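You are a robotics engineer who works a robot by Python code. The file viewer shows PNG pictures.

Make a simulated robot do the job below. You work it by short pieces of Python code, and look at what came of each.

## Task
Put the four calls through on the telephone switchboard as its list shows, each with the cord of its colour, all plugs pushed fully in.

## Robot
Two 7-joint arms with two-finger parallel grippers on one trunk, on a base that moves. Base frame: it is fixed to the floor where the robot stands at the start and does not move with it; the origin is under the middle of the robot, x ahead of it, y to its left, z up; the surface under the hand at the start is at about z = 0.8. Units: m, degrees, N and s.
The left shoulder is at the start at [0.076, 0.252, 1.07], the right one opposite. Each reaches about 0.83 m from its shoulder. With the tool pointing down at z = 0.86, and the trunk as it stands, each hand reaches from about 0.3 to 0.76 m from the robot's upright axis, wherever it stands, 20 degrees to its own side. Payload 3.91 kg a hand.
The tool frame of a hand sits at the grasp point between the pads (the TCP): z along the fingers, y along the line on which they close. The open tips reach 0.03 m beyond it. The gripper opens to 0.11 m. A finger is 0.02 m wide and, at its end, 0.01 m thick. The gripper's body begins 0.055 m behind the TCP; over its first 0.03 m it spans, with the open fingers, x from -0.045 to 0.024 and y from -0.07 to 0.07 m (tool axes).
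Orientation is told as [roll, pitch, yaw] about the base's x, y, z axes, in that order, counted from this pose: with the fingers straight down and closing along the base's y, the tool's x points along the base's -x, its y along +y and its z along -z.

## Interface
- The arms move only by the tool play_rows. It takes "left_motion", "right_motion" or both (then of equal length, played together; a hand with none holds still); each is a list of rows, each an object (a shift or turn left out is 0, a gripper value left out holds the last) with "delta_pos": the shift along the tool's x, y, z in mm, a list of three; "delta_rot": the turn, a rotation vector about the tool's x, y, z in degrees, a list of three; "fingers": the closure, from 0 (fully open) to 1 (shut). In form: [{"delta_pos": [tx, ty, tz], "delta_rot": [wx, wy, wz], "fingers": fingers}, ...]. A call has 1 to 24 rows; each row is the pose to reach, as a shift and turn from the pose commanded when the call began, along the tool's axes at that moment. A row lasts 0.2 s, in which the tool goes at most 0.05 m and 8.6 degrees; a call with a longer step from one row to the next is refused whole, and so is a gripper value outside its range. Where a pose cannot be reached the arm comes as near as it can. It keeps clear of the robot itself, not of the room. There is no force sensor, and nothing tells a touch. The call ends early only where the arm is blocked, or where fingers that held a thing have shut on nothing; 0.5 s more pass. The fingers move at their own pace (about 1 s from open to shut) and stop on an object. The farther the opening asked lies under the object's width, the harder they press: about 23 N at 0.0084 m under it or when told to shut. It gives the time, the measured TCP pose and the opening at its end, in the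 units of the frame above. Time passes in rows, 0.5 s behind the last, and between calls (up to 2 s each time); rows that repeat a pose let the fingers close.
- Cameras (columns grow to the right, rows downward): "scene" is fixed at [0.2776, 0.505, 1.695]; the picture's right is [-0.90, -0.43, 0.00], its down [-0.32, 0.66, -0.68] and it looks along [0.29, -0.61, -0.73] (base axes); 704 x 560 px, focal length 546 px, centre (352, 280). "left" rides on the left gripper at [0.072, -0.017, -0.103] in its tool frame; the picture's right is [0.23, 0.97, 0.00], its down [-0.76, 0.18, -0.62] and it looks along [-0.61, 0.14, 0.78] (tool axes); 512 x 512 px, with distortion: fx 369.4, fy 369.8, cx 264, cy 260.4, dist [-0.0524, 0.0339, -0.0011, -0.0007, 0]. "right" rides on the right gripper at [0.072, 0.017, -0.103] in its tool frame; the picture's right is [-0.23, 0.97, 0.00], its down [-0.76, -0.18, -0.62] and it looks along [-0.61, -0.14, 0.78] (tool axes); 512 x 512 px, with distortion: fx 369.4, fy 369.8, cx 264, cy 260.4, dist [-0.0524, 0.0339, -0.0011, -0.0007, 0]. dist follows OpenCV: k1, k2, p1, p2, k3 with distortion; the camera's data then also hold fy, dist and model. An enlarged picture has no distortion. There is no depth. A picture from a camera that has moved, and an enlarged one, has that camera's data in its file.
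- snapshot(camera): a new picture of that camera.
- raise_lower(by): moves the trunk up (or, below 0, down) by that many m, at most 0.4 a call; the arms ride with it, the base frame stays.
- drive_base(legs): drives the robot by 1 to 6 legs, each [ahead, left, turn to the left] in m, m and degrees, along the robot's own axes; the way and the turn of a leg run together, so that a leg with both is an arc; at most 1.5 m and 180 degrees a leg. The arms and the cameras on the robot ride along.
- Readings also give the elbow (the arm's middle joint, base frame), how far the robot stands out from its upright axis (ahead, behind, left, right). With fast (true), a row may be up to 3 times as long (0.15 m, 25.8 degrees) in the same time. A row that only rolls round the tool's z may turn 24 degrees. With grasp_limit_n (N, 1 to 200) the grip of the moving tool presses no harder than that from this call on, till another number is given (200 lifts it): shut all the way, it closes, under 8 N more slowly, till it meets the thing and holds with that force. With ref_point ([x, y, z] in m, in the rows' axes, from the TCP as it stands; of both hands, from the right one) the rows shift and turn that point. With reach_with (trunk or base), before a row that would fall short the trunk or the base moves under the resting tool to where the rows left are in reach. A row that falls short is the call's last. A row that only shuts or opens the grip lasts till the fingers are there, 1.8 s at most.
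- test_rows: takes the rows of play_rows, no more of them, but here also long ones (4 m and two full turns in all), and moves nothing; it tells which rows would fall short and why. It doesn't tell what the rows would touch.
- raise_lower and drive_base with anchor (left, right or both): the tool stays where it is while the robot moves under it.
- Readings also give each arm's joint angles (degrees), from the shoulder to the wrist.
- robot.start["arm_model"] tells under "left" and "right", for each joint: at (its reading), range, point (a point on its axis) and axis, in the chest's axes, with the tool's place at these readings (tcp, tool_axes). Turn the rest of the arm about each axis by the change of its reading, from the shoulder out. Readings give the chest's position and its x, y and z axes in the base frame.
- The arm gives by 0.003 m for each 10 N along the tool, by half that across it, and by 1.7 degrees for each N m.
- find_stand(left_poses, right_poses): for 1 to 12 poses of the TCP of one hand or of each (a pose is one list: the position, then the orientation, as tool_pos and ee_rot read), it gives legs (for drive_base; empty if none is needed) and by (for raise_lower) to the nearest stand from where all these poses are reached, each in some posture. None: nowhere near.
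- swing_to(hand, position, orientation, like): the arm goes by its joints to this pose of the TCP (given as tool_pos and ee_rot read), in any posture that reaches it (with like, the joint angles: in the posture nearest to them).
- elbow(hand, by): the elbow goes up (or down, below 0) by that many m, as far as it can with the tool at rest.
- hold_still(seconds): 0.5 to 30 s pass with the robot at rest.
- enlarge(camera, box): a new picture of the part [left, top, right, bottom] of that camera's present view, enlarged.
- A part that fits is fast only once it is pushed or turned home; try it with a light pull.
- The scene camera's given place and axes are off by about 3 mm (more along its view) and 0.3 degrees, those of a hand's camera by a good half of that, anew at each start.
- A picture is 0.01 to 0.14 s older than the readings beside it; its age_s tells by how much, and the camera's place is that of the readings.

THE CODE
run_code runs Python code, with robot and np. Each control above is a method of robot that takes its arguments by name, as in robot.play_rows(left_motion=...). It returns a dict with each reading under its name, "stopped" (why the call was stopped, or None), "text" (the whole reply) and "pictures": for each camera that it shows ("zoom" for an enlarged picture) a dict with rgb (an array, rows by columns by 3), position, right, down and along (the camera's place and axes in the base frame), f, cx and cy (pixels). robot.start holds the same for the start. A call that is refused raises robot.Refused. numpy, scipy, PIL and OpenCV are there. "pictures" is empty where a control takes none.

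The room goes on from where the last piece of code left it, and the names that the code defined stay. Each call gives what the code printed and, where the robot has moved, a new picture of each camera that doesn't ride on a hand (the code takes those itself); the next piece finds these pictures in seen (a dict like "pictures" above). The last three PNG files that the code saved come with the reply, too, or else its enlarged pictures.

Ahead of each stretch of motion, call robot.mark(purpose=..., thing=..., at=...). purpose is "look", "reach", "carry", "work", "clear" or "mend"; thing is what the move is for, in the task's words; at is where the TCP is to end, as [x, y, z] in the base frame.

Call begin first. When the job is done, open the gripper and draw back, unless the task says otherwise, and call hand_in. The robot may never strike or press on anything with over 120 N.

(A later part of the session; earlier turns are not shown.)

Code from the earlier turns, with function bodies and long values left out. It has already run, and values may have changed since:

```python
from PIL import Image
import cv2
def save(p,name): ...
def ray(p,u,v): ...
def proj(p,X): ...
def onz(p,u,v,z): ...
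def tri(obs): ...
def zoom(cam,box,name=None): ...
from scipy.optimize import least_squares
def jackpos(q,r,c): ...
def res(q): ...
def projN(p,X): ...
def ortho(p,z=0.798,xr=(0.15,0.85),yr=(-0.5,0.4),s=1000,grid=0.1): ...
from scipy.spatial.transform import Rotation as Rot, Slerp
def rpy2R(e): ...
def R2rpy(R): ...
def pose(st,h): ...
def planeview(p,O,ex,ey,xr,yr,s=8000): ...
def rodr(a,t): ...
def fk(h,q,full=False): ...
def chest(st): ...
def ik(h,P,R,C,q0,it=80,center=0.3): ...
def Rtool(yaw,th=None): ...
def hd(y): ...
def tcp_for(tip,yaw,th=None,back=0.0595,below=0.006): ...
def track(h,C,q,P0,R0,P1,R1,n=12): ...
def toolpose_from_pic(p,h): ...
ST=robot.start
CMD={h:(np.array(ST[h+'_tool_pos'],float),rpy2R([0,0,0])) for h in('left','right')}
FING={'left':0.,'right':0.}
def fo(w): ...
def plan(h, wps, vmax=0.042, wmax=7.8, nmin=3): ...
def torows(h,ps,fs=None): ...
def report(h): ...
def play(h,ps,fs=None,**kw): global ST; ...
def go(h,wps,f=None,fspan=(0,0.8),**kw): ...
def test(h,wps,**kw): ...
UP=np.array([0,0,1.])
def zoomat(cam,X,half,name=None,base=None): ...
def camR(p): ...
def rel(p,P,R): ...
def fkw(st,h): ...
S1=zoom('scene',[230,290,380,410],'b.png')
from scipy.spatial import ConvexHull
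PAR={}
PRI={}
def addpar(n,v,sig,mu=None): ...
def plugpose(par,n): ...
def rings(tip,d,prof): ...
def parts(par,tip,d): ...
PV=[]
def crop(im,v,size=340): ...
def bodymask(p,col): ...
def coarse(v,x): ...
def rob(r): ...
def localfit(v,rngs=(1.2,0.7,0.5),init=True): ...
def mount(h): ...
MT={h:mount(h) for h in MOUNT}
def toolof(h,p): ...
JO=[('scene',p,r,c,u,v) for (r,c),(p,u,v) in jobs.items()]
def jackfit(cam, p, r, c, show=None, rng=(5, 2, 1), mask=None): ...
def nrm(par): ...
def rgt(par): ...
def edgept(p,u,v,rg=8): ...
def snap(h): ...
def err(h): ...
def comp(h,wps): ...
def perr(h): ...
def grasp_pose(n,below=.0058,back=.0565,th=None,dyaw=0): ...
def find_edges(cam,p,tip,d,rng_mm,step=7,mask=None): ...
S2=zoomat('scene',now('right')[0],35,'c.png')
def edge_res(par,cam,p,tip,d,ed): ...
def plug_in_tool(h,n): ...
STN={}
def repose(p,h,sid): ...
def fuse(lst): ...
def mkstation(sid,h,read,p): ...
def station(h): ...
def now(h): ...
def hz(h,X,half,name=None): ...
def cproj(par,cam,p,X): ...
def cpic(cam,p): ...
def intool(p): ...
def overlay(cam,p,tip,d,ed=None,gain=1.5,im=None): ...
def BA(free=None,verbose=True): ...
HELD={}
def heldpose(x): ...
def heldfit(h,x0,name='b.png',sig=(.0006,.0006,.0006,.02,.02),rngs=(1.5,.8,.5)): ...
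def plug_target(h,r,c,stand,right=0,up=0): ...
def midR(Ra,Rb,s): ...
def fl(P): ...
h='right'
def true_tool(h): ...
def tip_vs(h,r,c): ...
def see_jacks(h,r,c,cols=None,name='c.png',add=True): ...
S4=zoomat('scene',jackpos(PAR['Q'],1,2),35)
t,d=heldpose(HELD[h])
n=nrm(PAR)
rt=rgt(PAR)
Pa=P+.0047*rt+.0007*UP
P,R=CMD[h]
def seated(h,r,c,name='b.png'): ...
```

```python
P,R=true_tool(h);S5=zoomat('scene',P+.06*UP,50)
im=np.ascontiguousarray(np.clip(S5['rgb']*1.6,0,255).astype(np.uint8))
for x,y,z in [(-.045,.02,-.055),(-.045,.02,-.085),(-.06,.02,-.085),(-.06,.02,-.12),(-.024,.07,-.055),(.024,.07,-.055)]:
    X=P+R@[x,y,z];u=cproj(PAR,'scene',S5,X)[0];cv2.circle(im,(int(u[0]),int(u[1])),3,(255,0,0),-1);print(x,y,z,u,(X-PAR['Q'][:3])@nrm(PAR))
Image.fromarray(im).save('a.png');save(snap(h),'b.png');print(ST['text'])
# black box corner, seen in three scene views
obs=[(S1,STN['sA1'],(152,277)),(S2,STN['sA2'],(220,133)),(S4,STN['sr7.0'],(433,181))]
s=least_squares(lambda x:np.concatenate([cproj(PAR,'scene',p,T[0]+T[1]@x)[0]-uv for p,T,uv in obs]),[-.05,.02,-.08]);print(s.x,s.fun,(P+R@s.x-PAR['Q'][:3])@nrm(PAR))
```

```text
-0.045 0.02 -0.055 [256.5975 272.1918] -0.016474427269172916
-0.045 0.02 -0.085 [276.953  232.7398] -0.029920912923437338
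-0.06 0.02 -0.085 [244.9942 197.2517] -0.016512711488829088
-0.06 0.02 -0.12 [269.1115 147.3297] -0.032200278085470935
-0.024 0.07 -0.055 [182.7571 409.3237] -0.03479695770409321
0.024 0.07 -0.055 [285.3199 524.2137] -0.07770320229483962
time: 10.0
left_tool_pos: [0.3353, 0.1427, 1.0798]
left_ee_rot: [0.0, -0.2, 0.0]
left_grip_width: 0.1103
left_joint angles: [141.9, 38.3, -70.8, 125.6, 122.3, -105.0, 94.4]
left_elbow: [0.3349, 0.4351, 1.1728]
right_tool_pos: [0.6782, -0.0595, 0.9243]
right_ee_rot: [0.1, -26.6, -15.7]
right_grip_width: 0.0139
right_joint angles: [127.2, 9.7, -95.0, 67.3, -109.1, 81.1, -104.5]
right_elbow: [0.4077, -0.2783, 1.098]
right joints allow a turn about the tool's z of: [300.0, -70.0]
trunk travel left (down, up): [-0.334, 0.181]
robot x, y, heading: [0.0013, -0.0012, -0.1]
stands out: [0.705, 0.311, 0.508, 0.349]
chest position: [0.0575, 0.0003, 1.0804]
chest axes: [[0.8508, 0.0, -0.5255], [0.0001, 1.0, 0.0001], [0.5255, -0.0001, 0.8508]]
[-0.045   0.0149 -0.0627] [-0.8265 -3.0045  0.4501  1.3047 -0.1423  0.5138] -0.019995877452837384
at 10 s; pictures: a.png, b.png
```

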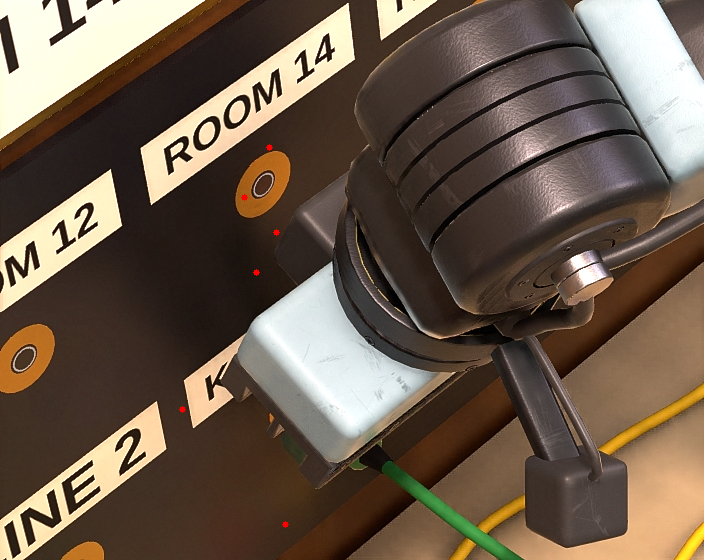

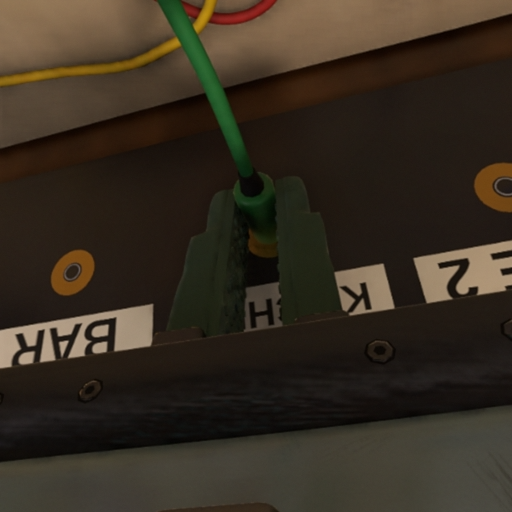

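```python
P,R=CMD[h]
play(h,[(P+s*n,R) for s in(.0015,.003)])
seated(h,1,2);print(ST['chest position'])
```

```text
right t 10.9 pos [ 0.6819 -0.0604  0.9242] rpy [0.1, -26.6, -15.7] w 0.0139 err mm [-6.2  1.8  1.1] deg [-0.03  0.41 -0.1 ] q [127.1, 9.6, -95.0, 66.5, -109.1, 80.8, -105.2] stopped None
cam-based err mm [-6.22  1.73  1.13] deg [-0.08  0.4  -0.14]
jack LINE 2 offset mm (right,up,radius) [-0.31  0.07 12.2 ] 63
jack BAR offset mm (right,up,radius) [ 0.41 -0.41 12.19] 120
tip in 28.28 right -0.08 up -0.59 mm; dir right 0.11 up -0.98 deg
[0.0574, 0.0004, 1.0804]
at 11 s; pictures: scene, c.png, b.png
```

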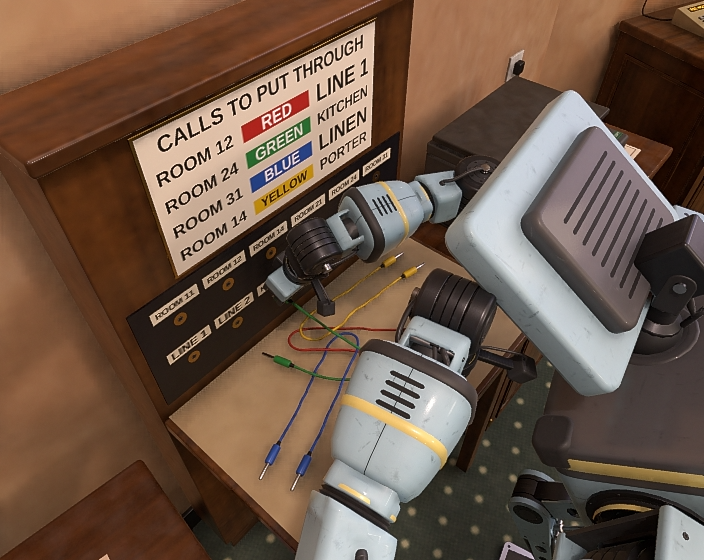

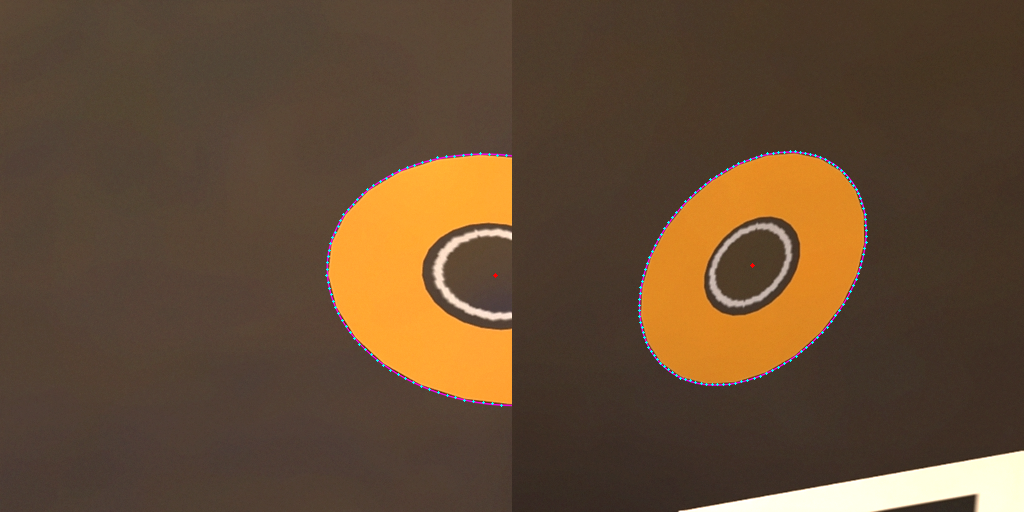

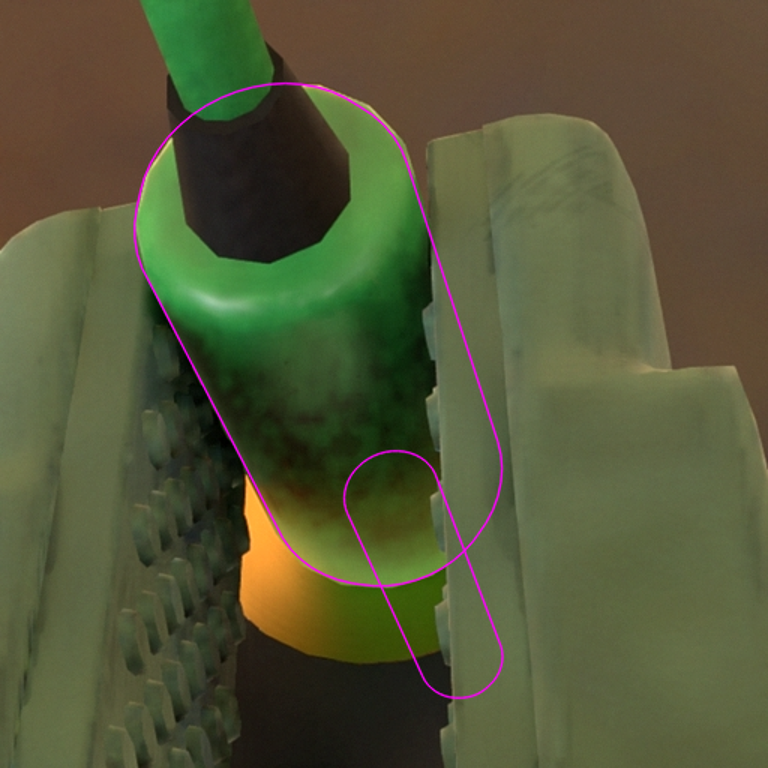

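```python
P,R=CMD[h]
play(h,[(P+.002*n,R)])
seated(h,1,2);print(ST['chest position'])
```

```text
right t 11.5 pos [ 0.6821 -0.0604  0.9242] rpy [-0.1, -26.2, -15.7] w 0.0139 err mm [-7.9  2.3  1.1] deg [-0.1   0.84 -0.19] q [127.1, 9.4, -95.0, 66.1, -108.9, 80.8, -105.5] stopped None
cam-based err mm [-7.92  2.31  1.  ] deg [-0.08  0.77 -0.17]
jack LINE 2 offset mm (right,up,radius) [-0.37 -0.24 12.23] 63
jack BAR offset mm (right,up,radius) [ 0.35 -0.61 12.2 ] 120
tip in 28.35 right -0.09 up -0.83 mm; dir right 0.15 up -1.33 deg
[0.057, 0.0004, 1.0805]
at 12 s; pictures: scene, c.png, b.png
```

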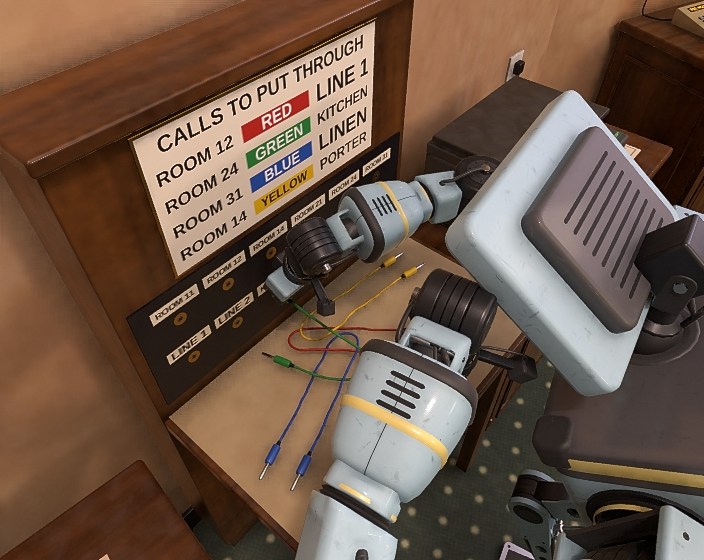

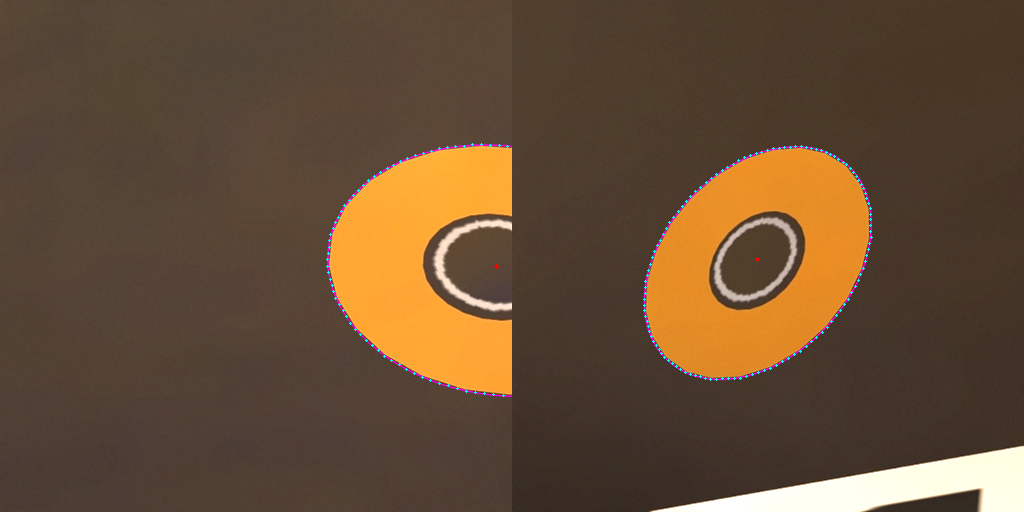

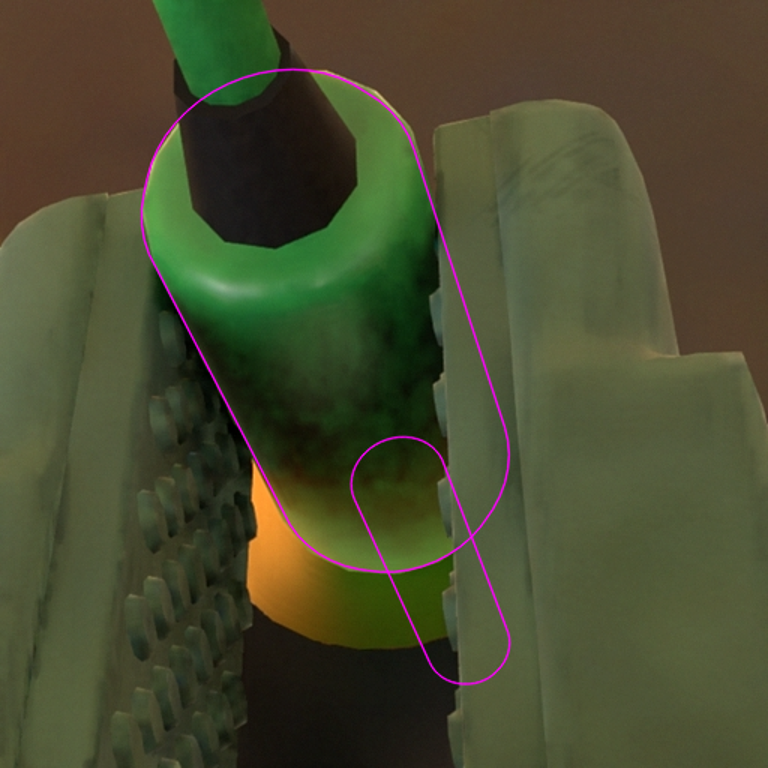

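```python
P,R=CMD[h]
robot.mark(purpose='work',thing='light pull on the green plug in KITCHEN',at=fl(now(h)[0]))
play(h,[(P-.005*n,R),(P-.0095*n,R)])
seated(h,1,2);print(ST['chest position'])
```

```text
right t 12.2 pos [ 0.6819 -0.0609  0.9232] rpy [0.4, -27.3, -15.9] w 0.0139 err mm [ 1.1 -0.7  0.1] deg [ 0.04 -0.34 -0.16] q [127.2, 10.2, -95.1, 68.1, -109.9, 80.6, -103.9] stopped None
cam-based err mm [ 0.97 -0.53  0.13] deg [-0.02 -0.3  -0.11]
jack LINE 2 offset mm (right,up,radius) [-0.06 -0.18 12.19] 63
jack BAR offset mm (right,up,radius) [ 0.33 -0.54 12.16] 120
tip in 28.35 right -0.03 up -0.60 mm; dir right 0.09 up -0.32 deg
[0.0581, -0.0004, 1.0807]
at 12 s; pictures: scene, c.png, b.png
```

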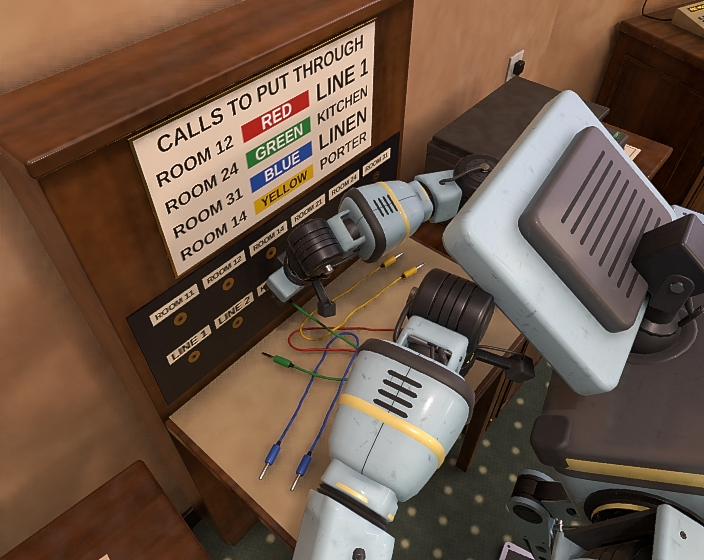

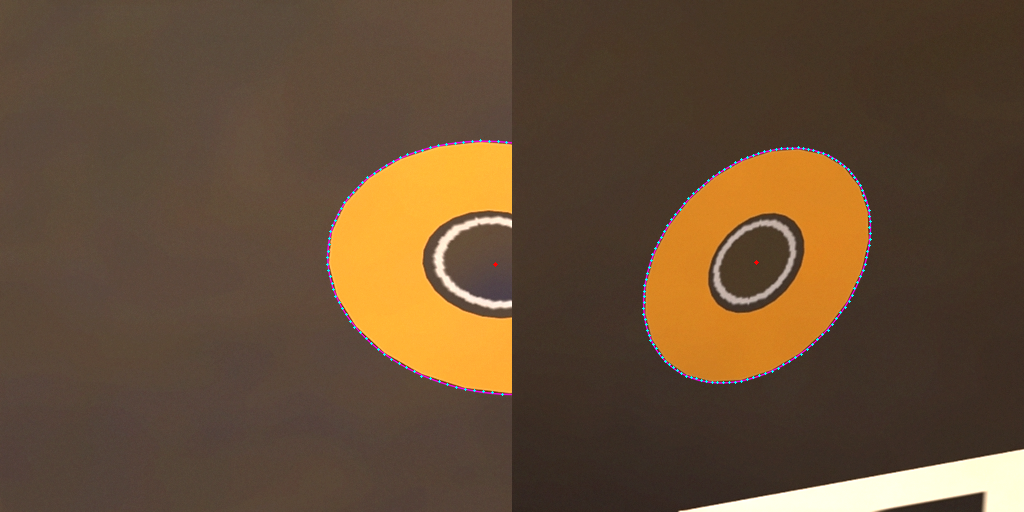

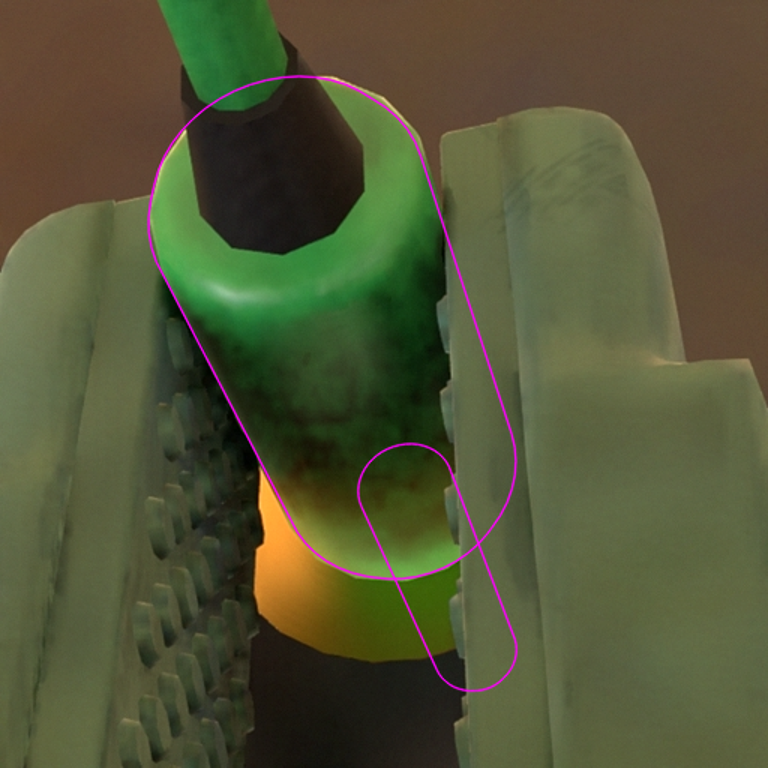

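```python
obs=[(S1,STN['sA1'],(154,402)),(S2,STN['sA2'],(218,346)),(S4,STN['sr7.0'],(357,373)),(S5,STN['sr10.0'],(223,383))]
s=least_squares(lambda x:np.r_[np.concatenate([cproj(PAR,'scene',p,T[0]+T[1]@x)[0]-uv for p,T,uv in obs]),(x[2]+.055)/.002],[-.024,.05,-.055]);print('rail corner',s.x,s.fun)
PRI['shape']=(np.array([.0031,.028,.034,.0075,.0018,.0013]),np.array([.0001,.0003,.0003,.0001,.0004,.0004]))
BA(verbose=['right','Q','zs','shape','Y1','Y2','fing'])
BIAS={'right':(np.array([-.0009,.0003,.0009]),Rot.from_rotvec([-.1,0,-.05],degrees=True).as_matrix()),'left':(np.array([0,0,0.]),np.eye(3))}
def bcomp(h,wps): e,E=BIAS[h];return [(P-e,E.T@R) for P,R in wps]
def release(h,thing,w=.038):
    P,R=CMD[h];robot.mark(purpose='clear',thing=thing,at=fl(P+.045*UP-.04*nrm(PAR)))
    play(h,[(P,R)],[fo(w)])
def pregrasp(n,up=.04,**kw):
    Pg,Rg=grasp_pose(n,**kw);return Pg+up*UP-.006*hd(np.degrees(PAR[n][3])),Rg
Pp,Rp=pregrasp('Y2');P,R=CMD[h]
wps=[(P+.035*UP-.025*n,R),(P+.06*UP-.085*n+.09*rt,midR(R,Rp,.3))]+bcomp(h,[(Pp+.04*UP-.03*rt-.005*n,midR(R,Rp,.88)),(Pp,Rp)])
test(h,wps)
release(h,'green plug in KITCHEN')
robot.mark(purpose='reach',thing='first plug of the yellow cord',at=fl(grasp_pose('Y2')[0]))
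go(h,wps)
def look_plug(h,n,name='b.png',half=62,add=True):
    perr(h);save(snap(h),'a.png');t,d=plugpose(PAR,n);p=hz(h,t-.038*d,half)
    v=dict(cam=h,p=p,n=n,mask=None);im0=overlay(h,p,t,d);localfit(v);print('local',v['x'],'before',PAR[n])
    if add: PV.append(v);BA(free=[n,station(h)])
    Image.fromarray(np.hstack([im0,overlay(h,p,*plugpose(PAR if add else {**PAR,n:v['x']},n),v['ed'])])).save(name);return v
look_plug(h,'Y2');
zoomat('scene',jackpos(PAR['Q'],1,2)-.03*n,40,'c.png');
```

```text
rail corner [-0.0234  0.0548 -0.0565] [-1.3262  0.0119  0.0516  1.8127  0.5768 -2.2704  1.0972  1.1368 -0.7276]
cost 39.88503727201939 1196
right [ 0.75 -1.48  0.27  1.07  0.47 -1.91] +- [0.25 0.77 0.84 1.54 1.52 0.78]
Q [ 631.94 -358.59  901.67 -265.07  100.    104.98] +- [0.61 0.43 0.97 1.35 0.09 0.13]
zs [809.1] +- [0.99]
shape [ 3.07 27.89 34.17  7.44  1.99  1.44] +- [0.05 0.26 0.23 0.04 0.21 0.33]
Y1 [  559.04  -365.      -0.02 -1998.33     0.61] +- [0.74 0.66 0.29 9.71 5.82]
Y2 [  501.97  -353.73    -0.03 -2048.23     0.61] +- [0.7  0.63 0.29 9.06 5.84]
fing [ 9.48 26.91  0.42] +- [0.09 1.11 0.16]
16 rows
every row is in reach
right t 12.7 pos [ 0.6801 -0.06    0.9231] rpy [0.4, -27.3, -15.9] w 0.0379 err mm [-0.7  0.2  0. ] deg [ 0.04 -0.34 -0.16] q [127.2, 10.2, -95.1, 68.4, -109.9, 80.6, -103.7] stopped None
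right t 16.4 pos [ 0.5315 -0.2959  0.872 ] rpy [0.0, -26.8, -117.4] w 0.0379 err mm [-1.8 -0.7  1.3] deg [ 0.08 -0.09 -0.09] q [136.4, 35.4, -117.0, 89.5, -83.5, 98.3, -13.0] stopped None
cam-based err mm [-1.86 -0.54  1.11] deg [ 0.06 -0.07 -0.01]
local [ 0.5028 -0.3526  0.0016 -2.0424  0.0033] before [ 0.502  -0.3537 -0.     -2.0482  0.0006]
cost 6.49320432188828 221
Y2 [  502.05  -353.7      0.06 -2045.46     0.58] +- [0.19 0.26 0.25 2.25 4.49]
sr16.4 [ 0.12 -0.03  0.11  0.04  0.05  0.03] +- [0.23 0.26 0.37 0.77 0.76 0.8 ]
at 16 s; pictures: scene, a.png, b.png, c.png
```

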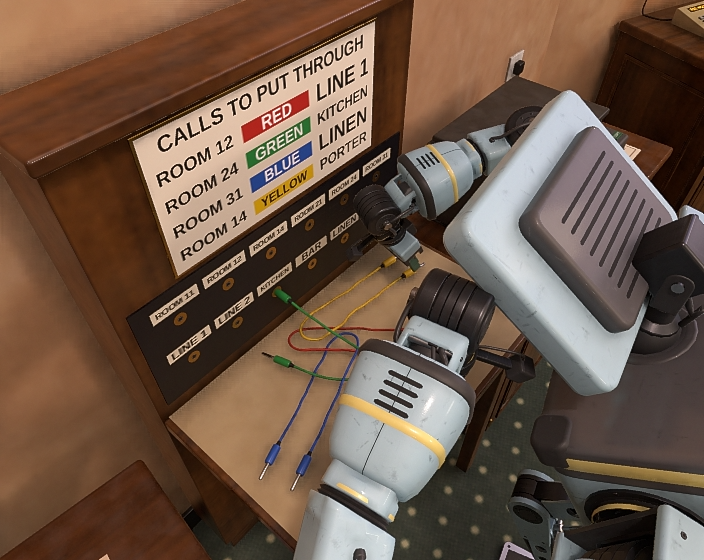

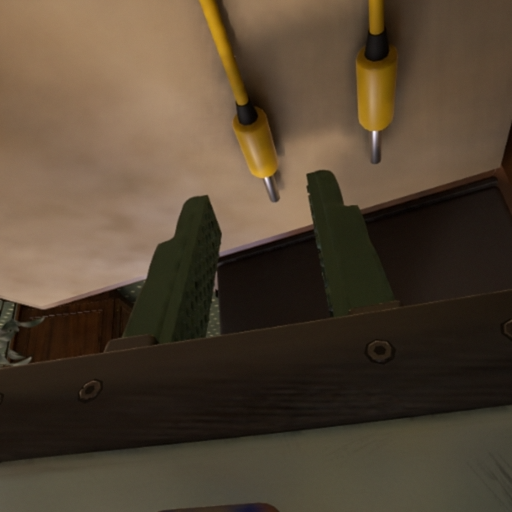

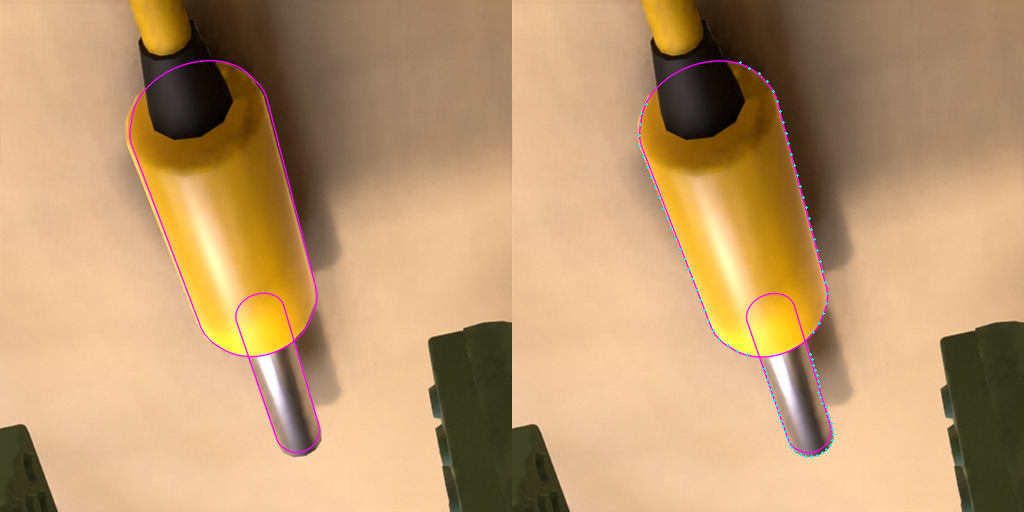

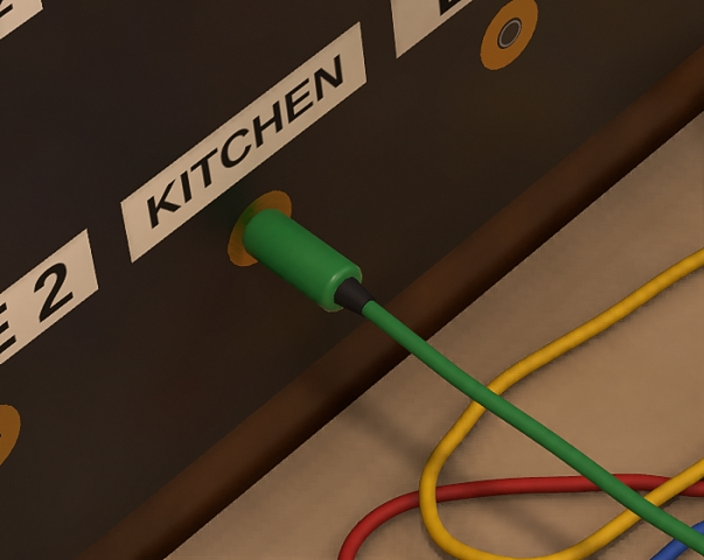

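```python
look_plug(h,'Y1',half=72);
def grab(h,n,Pg=None,Rg=None,**kw):
    if Pg is None: Pg,Rg=grasp_pose(n,**kw)
    ps=plan(h,comp(h,[(Pg+.014*UP-.0005*hd(np.degrees(PAR[n][3])),Rg),(Pg,Rg)]),vmax=.018)
    play(h,ps+[ps[-1]],[FING[h]]*len(ps)+[1.0]);perr(h)
    tt,dd=plug_in_tool(h,n)
    HELD[h],_=heldfit(h,np.array([tt[0],0,tt[2],np.arcsin(dd[2]),0]),sig=(.0005,.0005,.0005,.005,.006));save(snap(h),'a.png')
grab(h,'Y2')
```

```text
cam-based err mm [-1.86 -0.54  1.11] deg [ 0.06 -0.07 -0.01]
local [ 0.5592 -0.3641  0.0014 -1.9933  0.0039] before [ 0.559  -0.365  -0.     -1.9983  0.0006]
cost 11.760044164121222 318
Y1 [  558.99  -364.9      0.13 -1996.57    -0.24] +- [0.14 0.23 0.22 3.02 4.73]
sr16.4 [ 0.13 -0.04  0.14  0.07  0.01  0.02] +- [0.14 0.18 0.3  0.75 0.72 0.78]
right t 18.2 pos [ 0.5309 -0.2982  0.8314] rpy [0.1, -27.0, -117.3] w 0.0136 err mm [-0.6  1.3  0.9] deg [ 0.02 -0.15 -0.07] q [132.2, 35.2, -118.0, 88.6, -86.2, 94.9, -12.3] stopped None
cam-based err mm [-0.43  1.3   0.88] deg [ 0.09 -0.12 -0.08]
corner back 58.8 below 6.0 tip [-45.7119  -0.3779  48.1354] dir [-0.8916  0.0012  0.4528]
held tip mm [-45.3   -0.23  48.2 ] pitch,yaw [26.78 -0.01] | prior [-45.71   0.    48.14] [26.92  0.  ]
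at 18 s; pictures: scene, b.png, a.png
```

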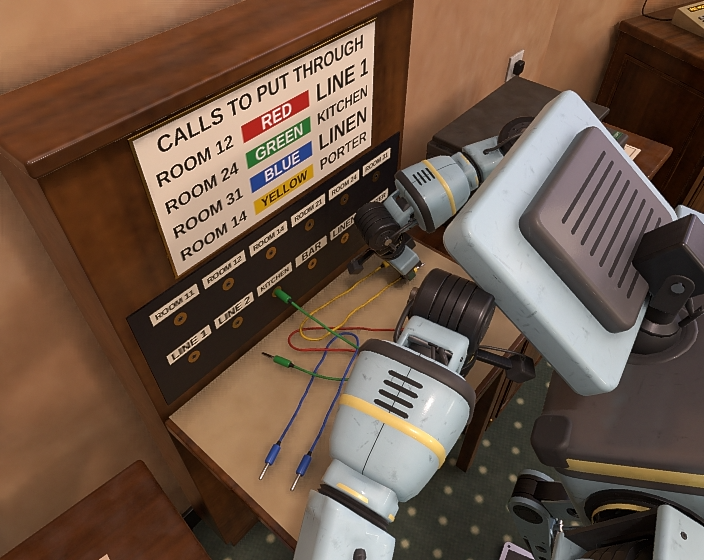

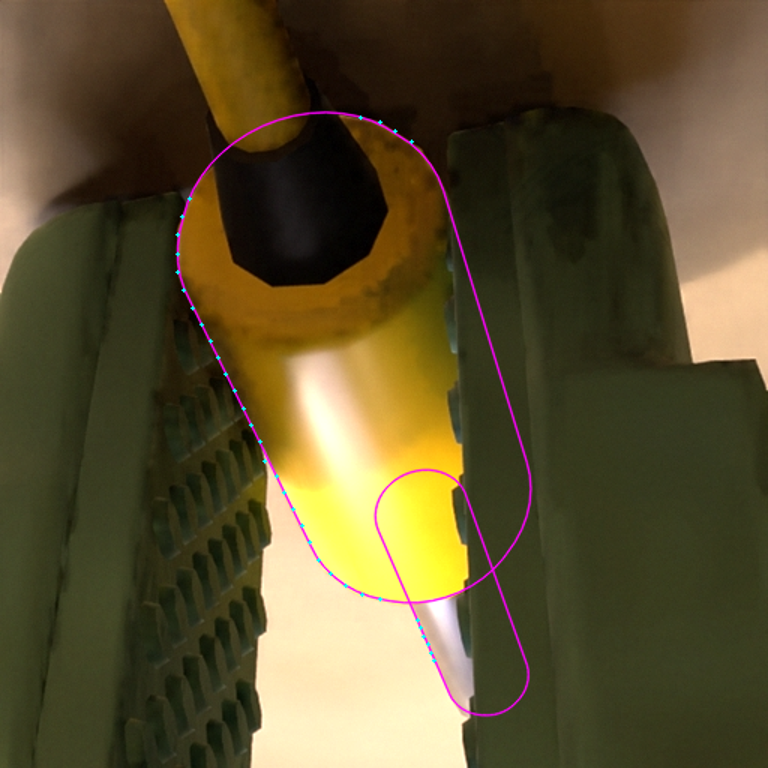

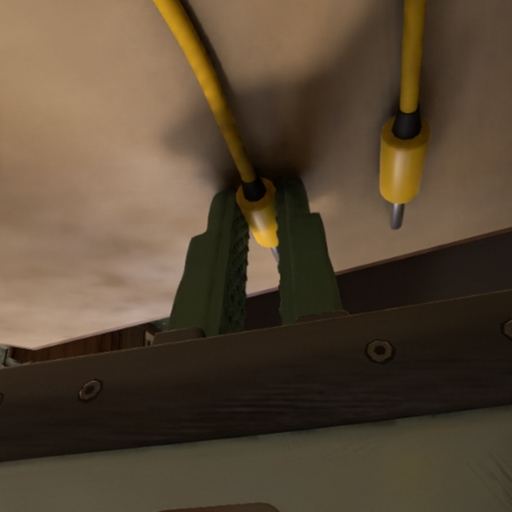

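```python
def aim(h,r,c):
    perr(h);save(snap(h),'a.png');sid=station(h);PRI[sid][1][:3]=.0006
    x,_=heldfit(h,HELD[h],sig=(.0004,.0004,.0004,.005,.006))
    see_jacks(h,r,c);BA(free=[sid]);e0=tip_vs(h,r,c);old=HELD[h];HELD[h]=x;e=tip_vs(h,r,c);return e
n=nrm(PAR);rt=rgt(PAR)
P0,R0_=CMD[h];Pt,Rt=bcomp(h,[plug_target(h,0,2,.014)])[0]
wps=[(P0+.05*UP,midR(R0_,Rt,.04)),(Pt-.05*n+.13*rt-.03*UP,midR(R0_,Rt,.6)),(Pt-.022*n+.012*rt,midR(R0_,Rt,.97)),(Pt,Rt)]
test(h,wps,vmax=.035)
robot.mark(purpose='carry',thing='yellow plug to the ROOM 14 jack',at=fl(plug_target(h,0,2,.014)[0]))
go(h,wps,vmax=.035)
e=aim(h,0,2)
```

```text
16 rows
every row is in reach
right t 21.9 pos [ 0.6371 -0.0501  1.0291] rpy [0.4, -26.6, -15.4] w 0.0136 err mm [-0.9 -0.9  0.7] deg [ 0.29  0.08 -0.09] q [143.6, 10.7, -100.6, 74.7, -93.7, 84.0, -101.3] stopped None
cam-based err mm [-0.74 -0.63  0.84] deg [ 0.2   0.1  -0.04]
held tip mm [-45.32  -0.48  48.09] pitch,yaw [26.71 -0.31] | prior [-45.3   -0.23  48.2 ] [26.78 -0.01]
jack ROOM 12 offset mm (right,up,radius) [ 1.   -0.19 12.18] 120
jack ROOM 14 offset mm (right,up,radius) [ 1.3  -0.25 12.21] 35
jack ROOM 21 offset mm (right,up,radius) [ 1.33 -0.26 12.14] 120
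cost 2.1974757907332663 12
sr21.9 [ 1.11 -0.    0.07 -0.03  0.34 -0.13] +- [0.2  0.18 0.2  0.77 0.75 0.64]
tip in -13.38 right -0.40 up -0.15 mm; dir right -0.03 up -0.17 deg
tip in -13.41 right -0.14 up -0.05 mm; dir right 0.27 up -0.10 deg
at 22 s; pictures: scene, a.png, b.png, c.png
```

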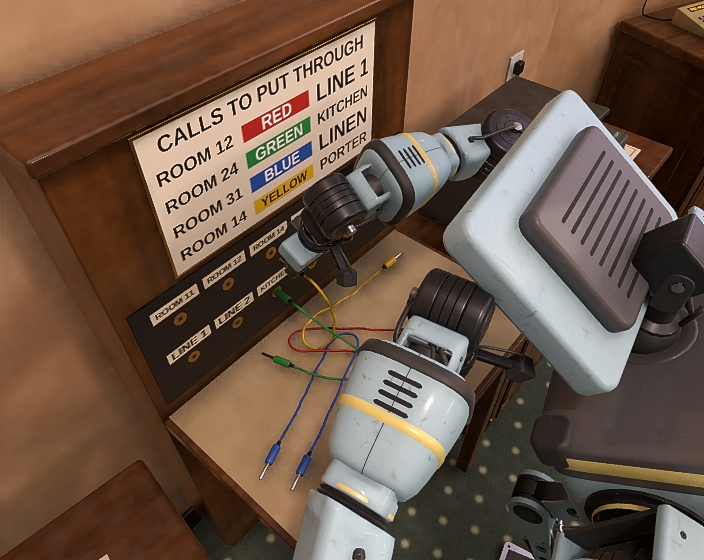

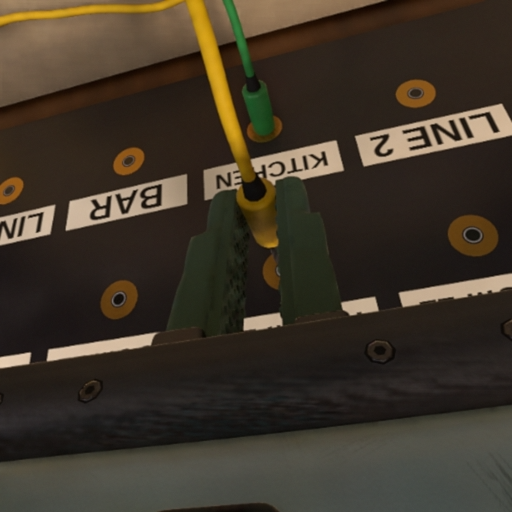

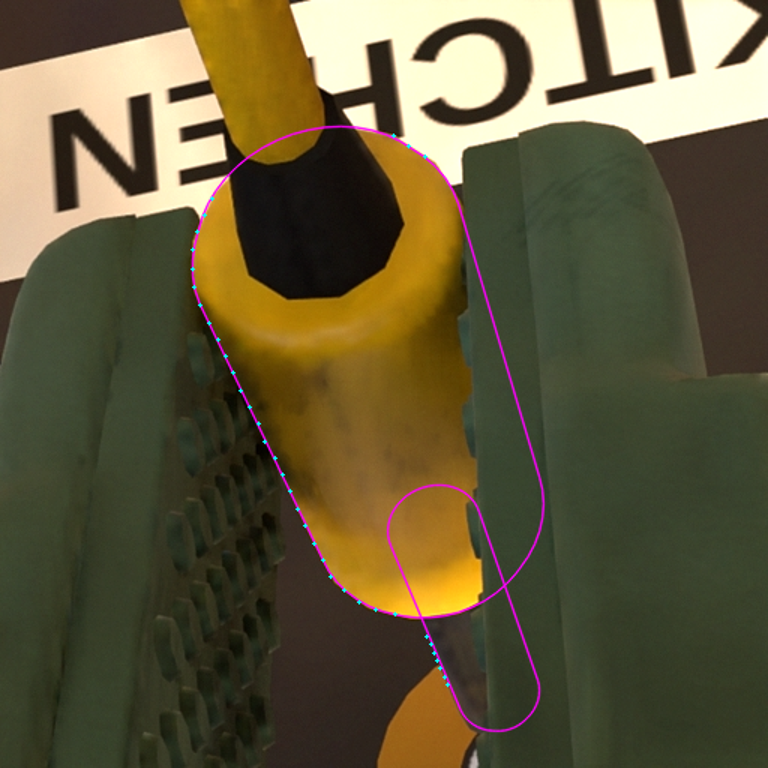

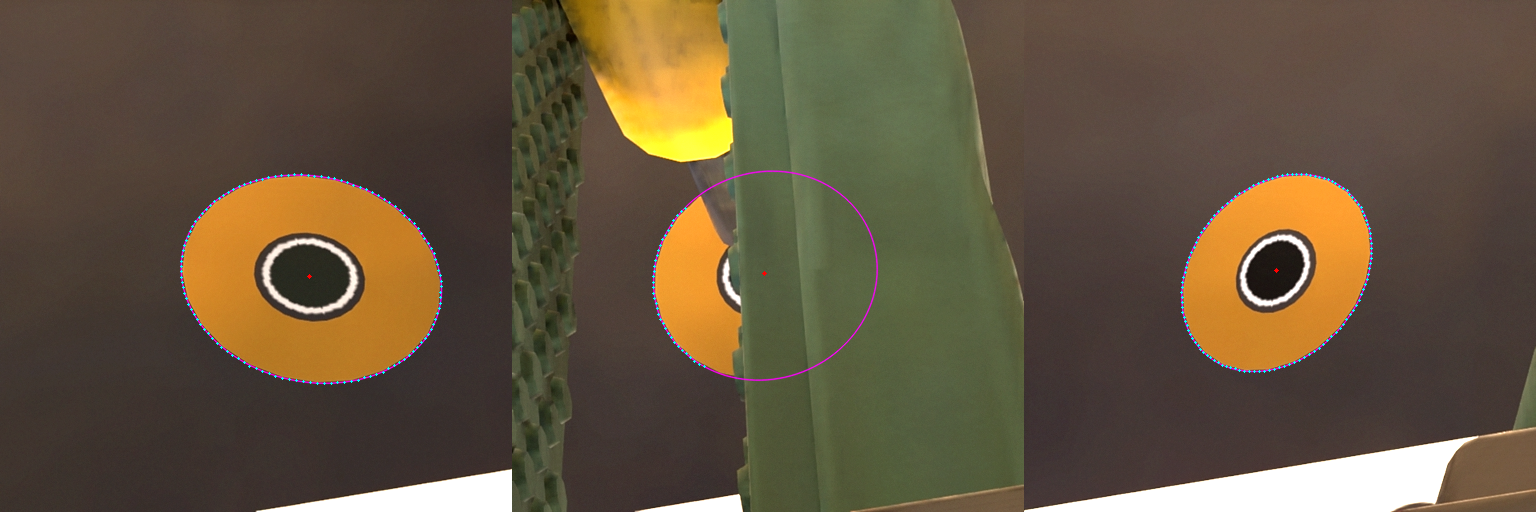

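```python
def insert(h,r,c,e,thing,depth=.0358):
    n=nrm(PAR);P,R=CMD[h];s0=e@n;lat=e-s0*n
    robot.mark(purpose='work',thing=thing,at=fl(plug_target(h,r,c,-.0283)[0]))
    ss=[s0+(-.004-s0)*.45,-.004,.001,.007,.014,.021,.027,.032,depth]
    ps=[(P-lat*(0.75 if i==0 else 1)+(s-s0)*n,R) for i,s in enumerate(ss)]
    play(h,ps);seated(h,r,c)
insert(h,0,2,e,'push the yellow plug into ROOM 14')
```

```text
right t 23.9 pos [ 0.6789 -0.0599  1.0284] rpy [-0.2, -26.2, -15.0] w 0.0136 err mm [-6.5  2.3 -0. ] deg [-0.12  0.61  0.04] q [141.2, 7.5, -100.6, 61.8, -93.7, 82.7, -111.0] stopped None
cam-based err mm [-6.84  2.28  0.22] deg [-0.13  0.6   0.09]
jack ROOM 12 offset mm (right,up,radius) [-0.03 -0.85 12.14] 69
jack ROOM 21 offset mm (right,up,radius) [-0.2  -0.7  12.12] 120
tip in 28.60 right 0.04 up -0.31 mm; dir right 0.16 up -0.49 deg
at 24 s; pictures: scene, c.png, b.png
```

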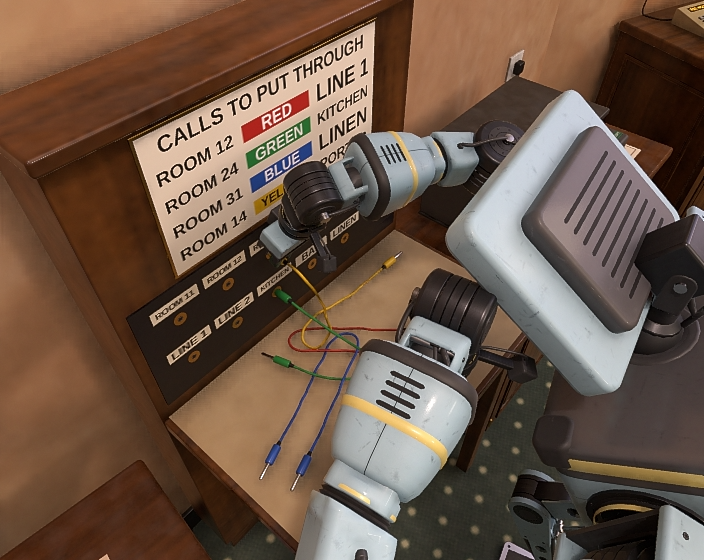

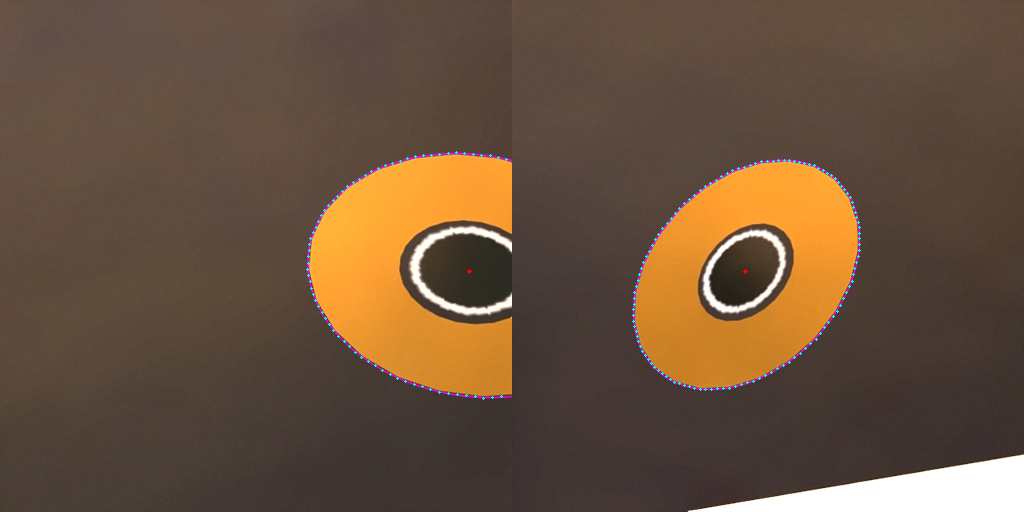

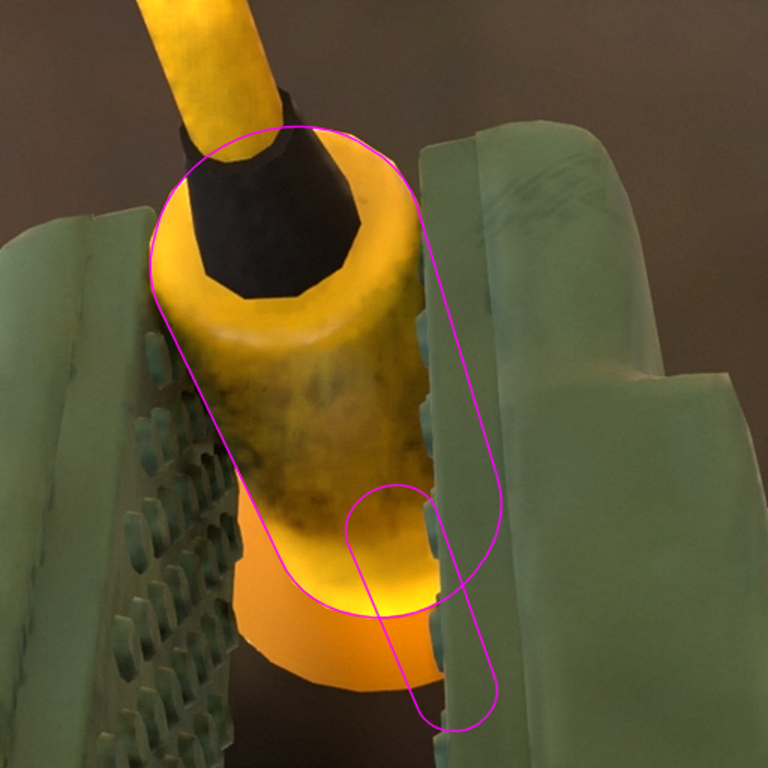

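```python
def pull(h,r,c,thing):
    n=nrm(PAR);P,R=CMD[h];lag=-(err(h)[0]-BIAS[h][0])@n
    robot.mark(purpose='work',thing=thing,at=fl(now(h)[0]))
    play(h,[(P-.6*lag*n,R),(P-(lag+.0018)*n,R)]);seated(h,r,c)
pull(h,0,2,'light pull on the yellow plug in ROOM 14')
def renew(old,new,guess=None,name='a.png'):
    x=PAR[old].copy() if guess is None else np.array(guess,float);x[2]=0;x[4]=0;addpar(new,x,[.02,.02,.0003,.2,.006])
    t,d=plugpose(PAR,new);p=zoomat('scene',t-.04*d,40);v=dict(cam='scene',p=p,n=new,mask=None);localfit(v);PAR[new][[0,1,3]]=v['x'][[0,1,3]];PV.append(v);BA(free=[new]);print('was',PAR[old])
    Image.fromarray(overlay('scene',p,*plugpose(PAR,new),v['ed'])).save(name)
renew('Y1','Y1b')
```

```text
right t 24.7 pos [ 0.6786 -0.0598  1.0279] rpy [-0.1, -26.9, -15.2] w 0.0136 err mm [ 0.9  0.3 -0.5] deg [-0.22 -0.09 -0.12] q [141.5, 8.0, -100.8, 63.4, -94.3, 82.4, -109.6] stopped None
cam-based err mm [ 0.64  0.33 -0.41] deg [-0.19 -0.09 -0.03]
jack ROOM 12 offset mm (right,up,radius) [-0.11 -0.95 12.15] 69
jack ROOM 21 offset mm (right,up,radius) [-0.16 -0.73 12.13] 120
tip in 28.62 right 0.07 up -0.20 mm; dir right 0.29 up 0.19 deg
cost 1.1595073983296755 61
Y1b [  563.36  -365.51     0.   -1850.48     0.24] +- [0.39 0.52 0.3  8.71 5.96]
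was [ 0.559  -0.3649  0.0001 -1.9966 -0.0002]
at 25 s; pictures: scene, c.png, b.png, a.png
```

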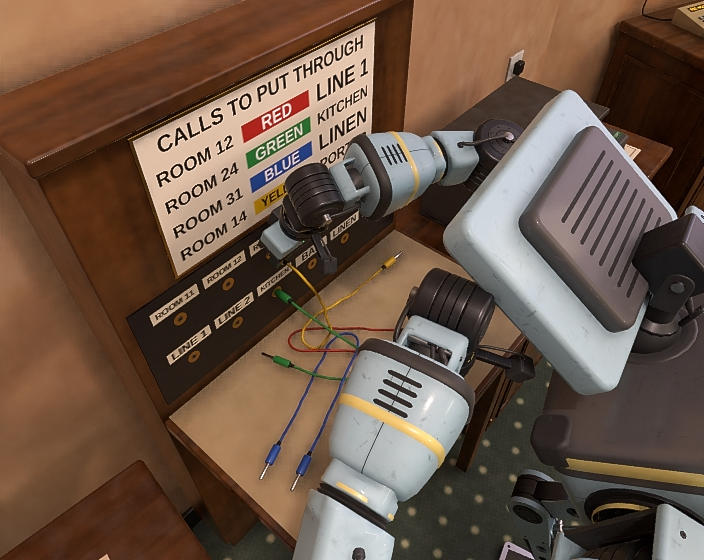

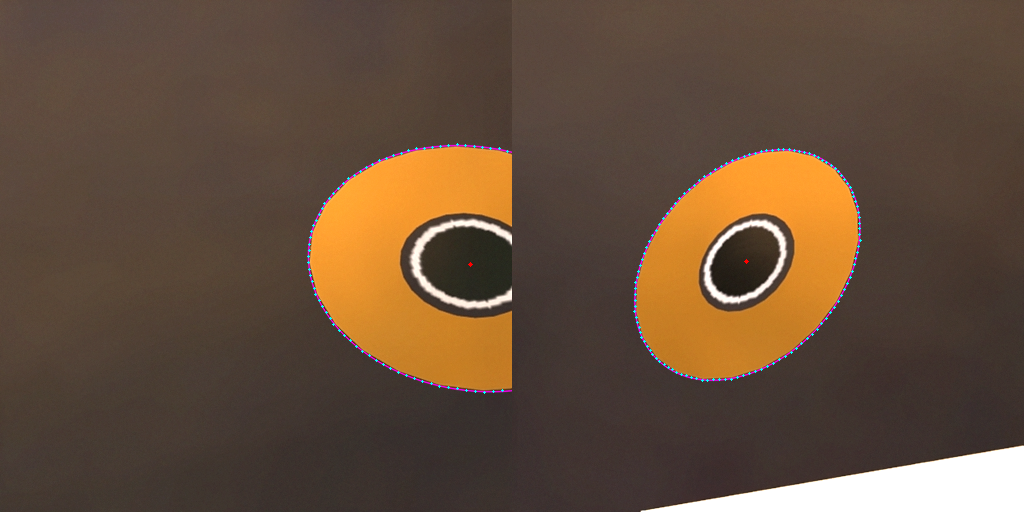

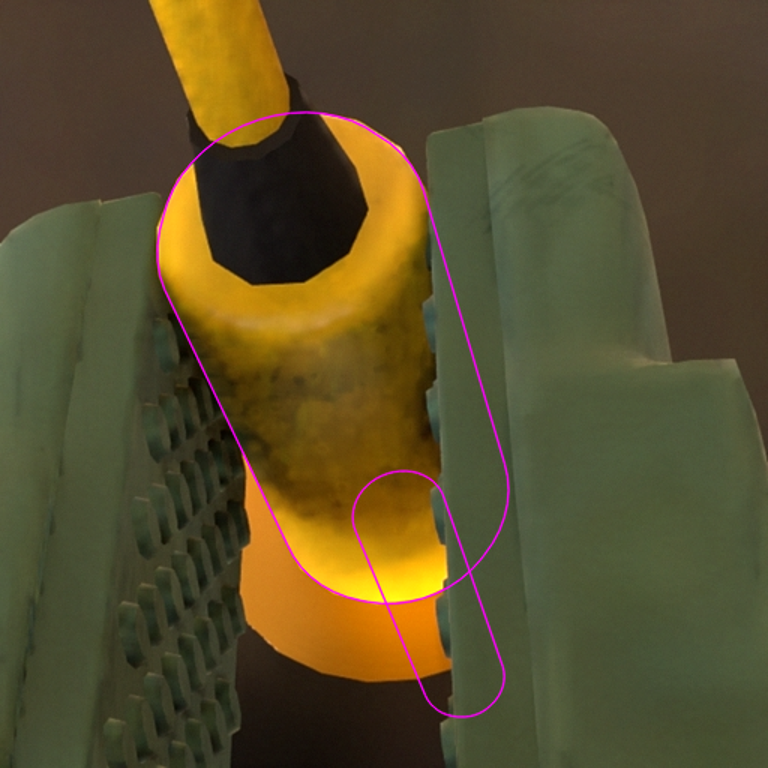

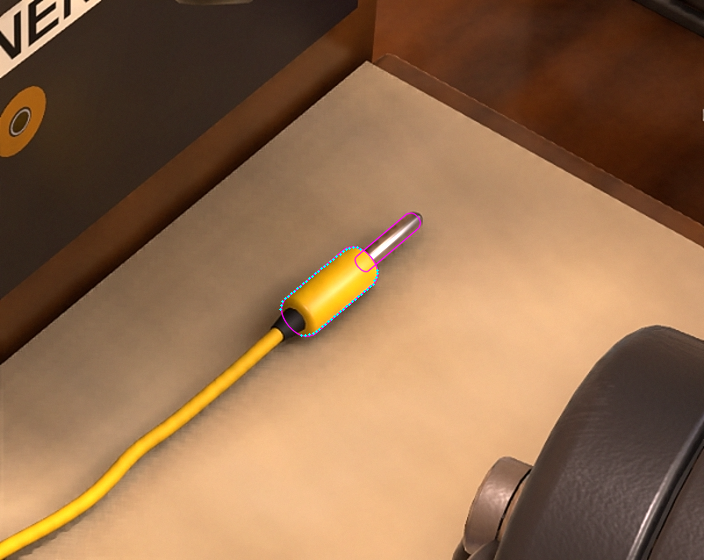

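```python
def handpts(h):
    sg=1 if h=='right' else -1
    return [((x,y,z),0.) for x in(-.024,.024) for y in(-.056,.056) for z in(-.055,-.1)]+[((-.047,y,z),0.) for y in(-.02,.02) for z in(-.058,-.1)]+[((.083,sg*.02,-.117),.03),((0,0,-.19),.06),((0,0,.02),.02)]
def clear(h,ps):
    out=[min(-((P+R@np.array(x)-PAR['Q'][:3])@nrm(PAR))-r for x,r in handpts(h)) for P,R in ps];print('panel clearance mm',np.round(np.array(out)*1000))
def rolled(nm,roll,off=0.,**kw):
    Pg,Rg=grasp_pose(nm,**kw);t,d=plugpose(PAR,nm);Rr=Rot.from_rotvec(hd(np.degrees(PAR[nm][3]))*np.radians(roll)).as_matrix()
    return t+Rr@(Pg-t)-off*nrm(PAR),Rr@Rg
Pg,Rg=rolled('Y1b',5,.002,below=.0056,back=.0555);print(Rg[:,2]@n)
Pp,Rp=Pg+.04*UP-.005*rt-.003*n,Rg;P,R=CMD[h]
wps=[(P+.03*UP-.025*n,R),(P+.04*UP-.07*n+.09*rt,midR(R,Rp,.25))]+bcomp(h,[(Pp+.06*UP-.015*rt-.025*n,midR(R,Rp,.85)),(Pp,Rp)])
clear(h,plan(h,wps)+[(Pg,Rg)]);test(h,wps)
assert Rg[:,2]@n>0
release(h,'yellow plug in ROOM 14',w=.032)
robot.mark(purpose='reach',thing='second plug of the yellow cord',at=fl(Pg))
go(h,wps)
look_plug(h,'Y1b');
```

```text
0.07101483339987238
panel clearance mm [14. 34. 55. 69. 76. 77. 76. 70. 64. 58. 53. 47. 39. 25. 16. 14.]
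15 rows
every row is in reach
right t 25.4 pos [ 0.6777 -0.0594  1.0298] rpy [-0.1, -26.8, -15.3] w 0.0318 err mm [0.  0.7 1.4] deg [-0.19  0.01 -0.22] q [141.5, 7.9, -100.7, 63.4, -94.2, 82.5, -109.7] stopped None
right t 28.8 pos [ 0.5752 -0.3013  0.8702] rpy [5.4, -26.9, -108.6] w 0.0318 err mm [-0.   0.9 -0.6] deg [-0.05  0.18 -0.18] q [135.1, 33.2, -116.4, 85.3, -92.4, 95.1, -23.4] stopped None
cam-based err mm [ 0.1   0.96 -0.45] deg [-0.05  0.2  -0.15]
local [ 0.5639 -0.3643  0.0009 -1.8649  0.0038] before [ 0.5634 -0.3655  0.     -1.8505  0.0002]
cost 6.77384390067831 163
Y1b [  563.16  -365.49    -0.07 -1861.74     7.57] +- [0.21 0.45 0.26 2.42 4.68]
sr28.8 [-0.37  0.18  0.17 -0.07 -0.23 -0.11] +- [0.24 0.27 0.37 0.76 0.76 0.8 ]
at 29 s; pictures: scene, a.png, b.png
```

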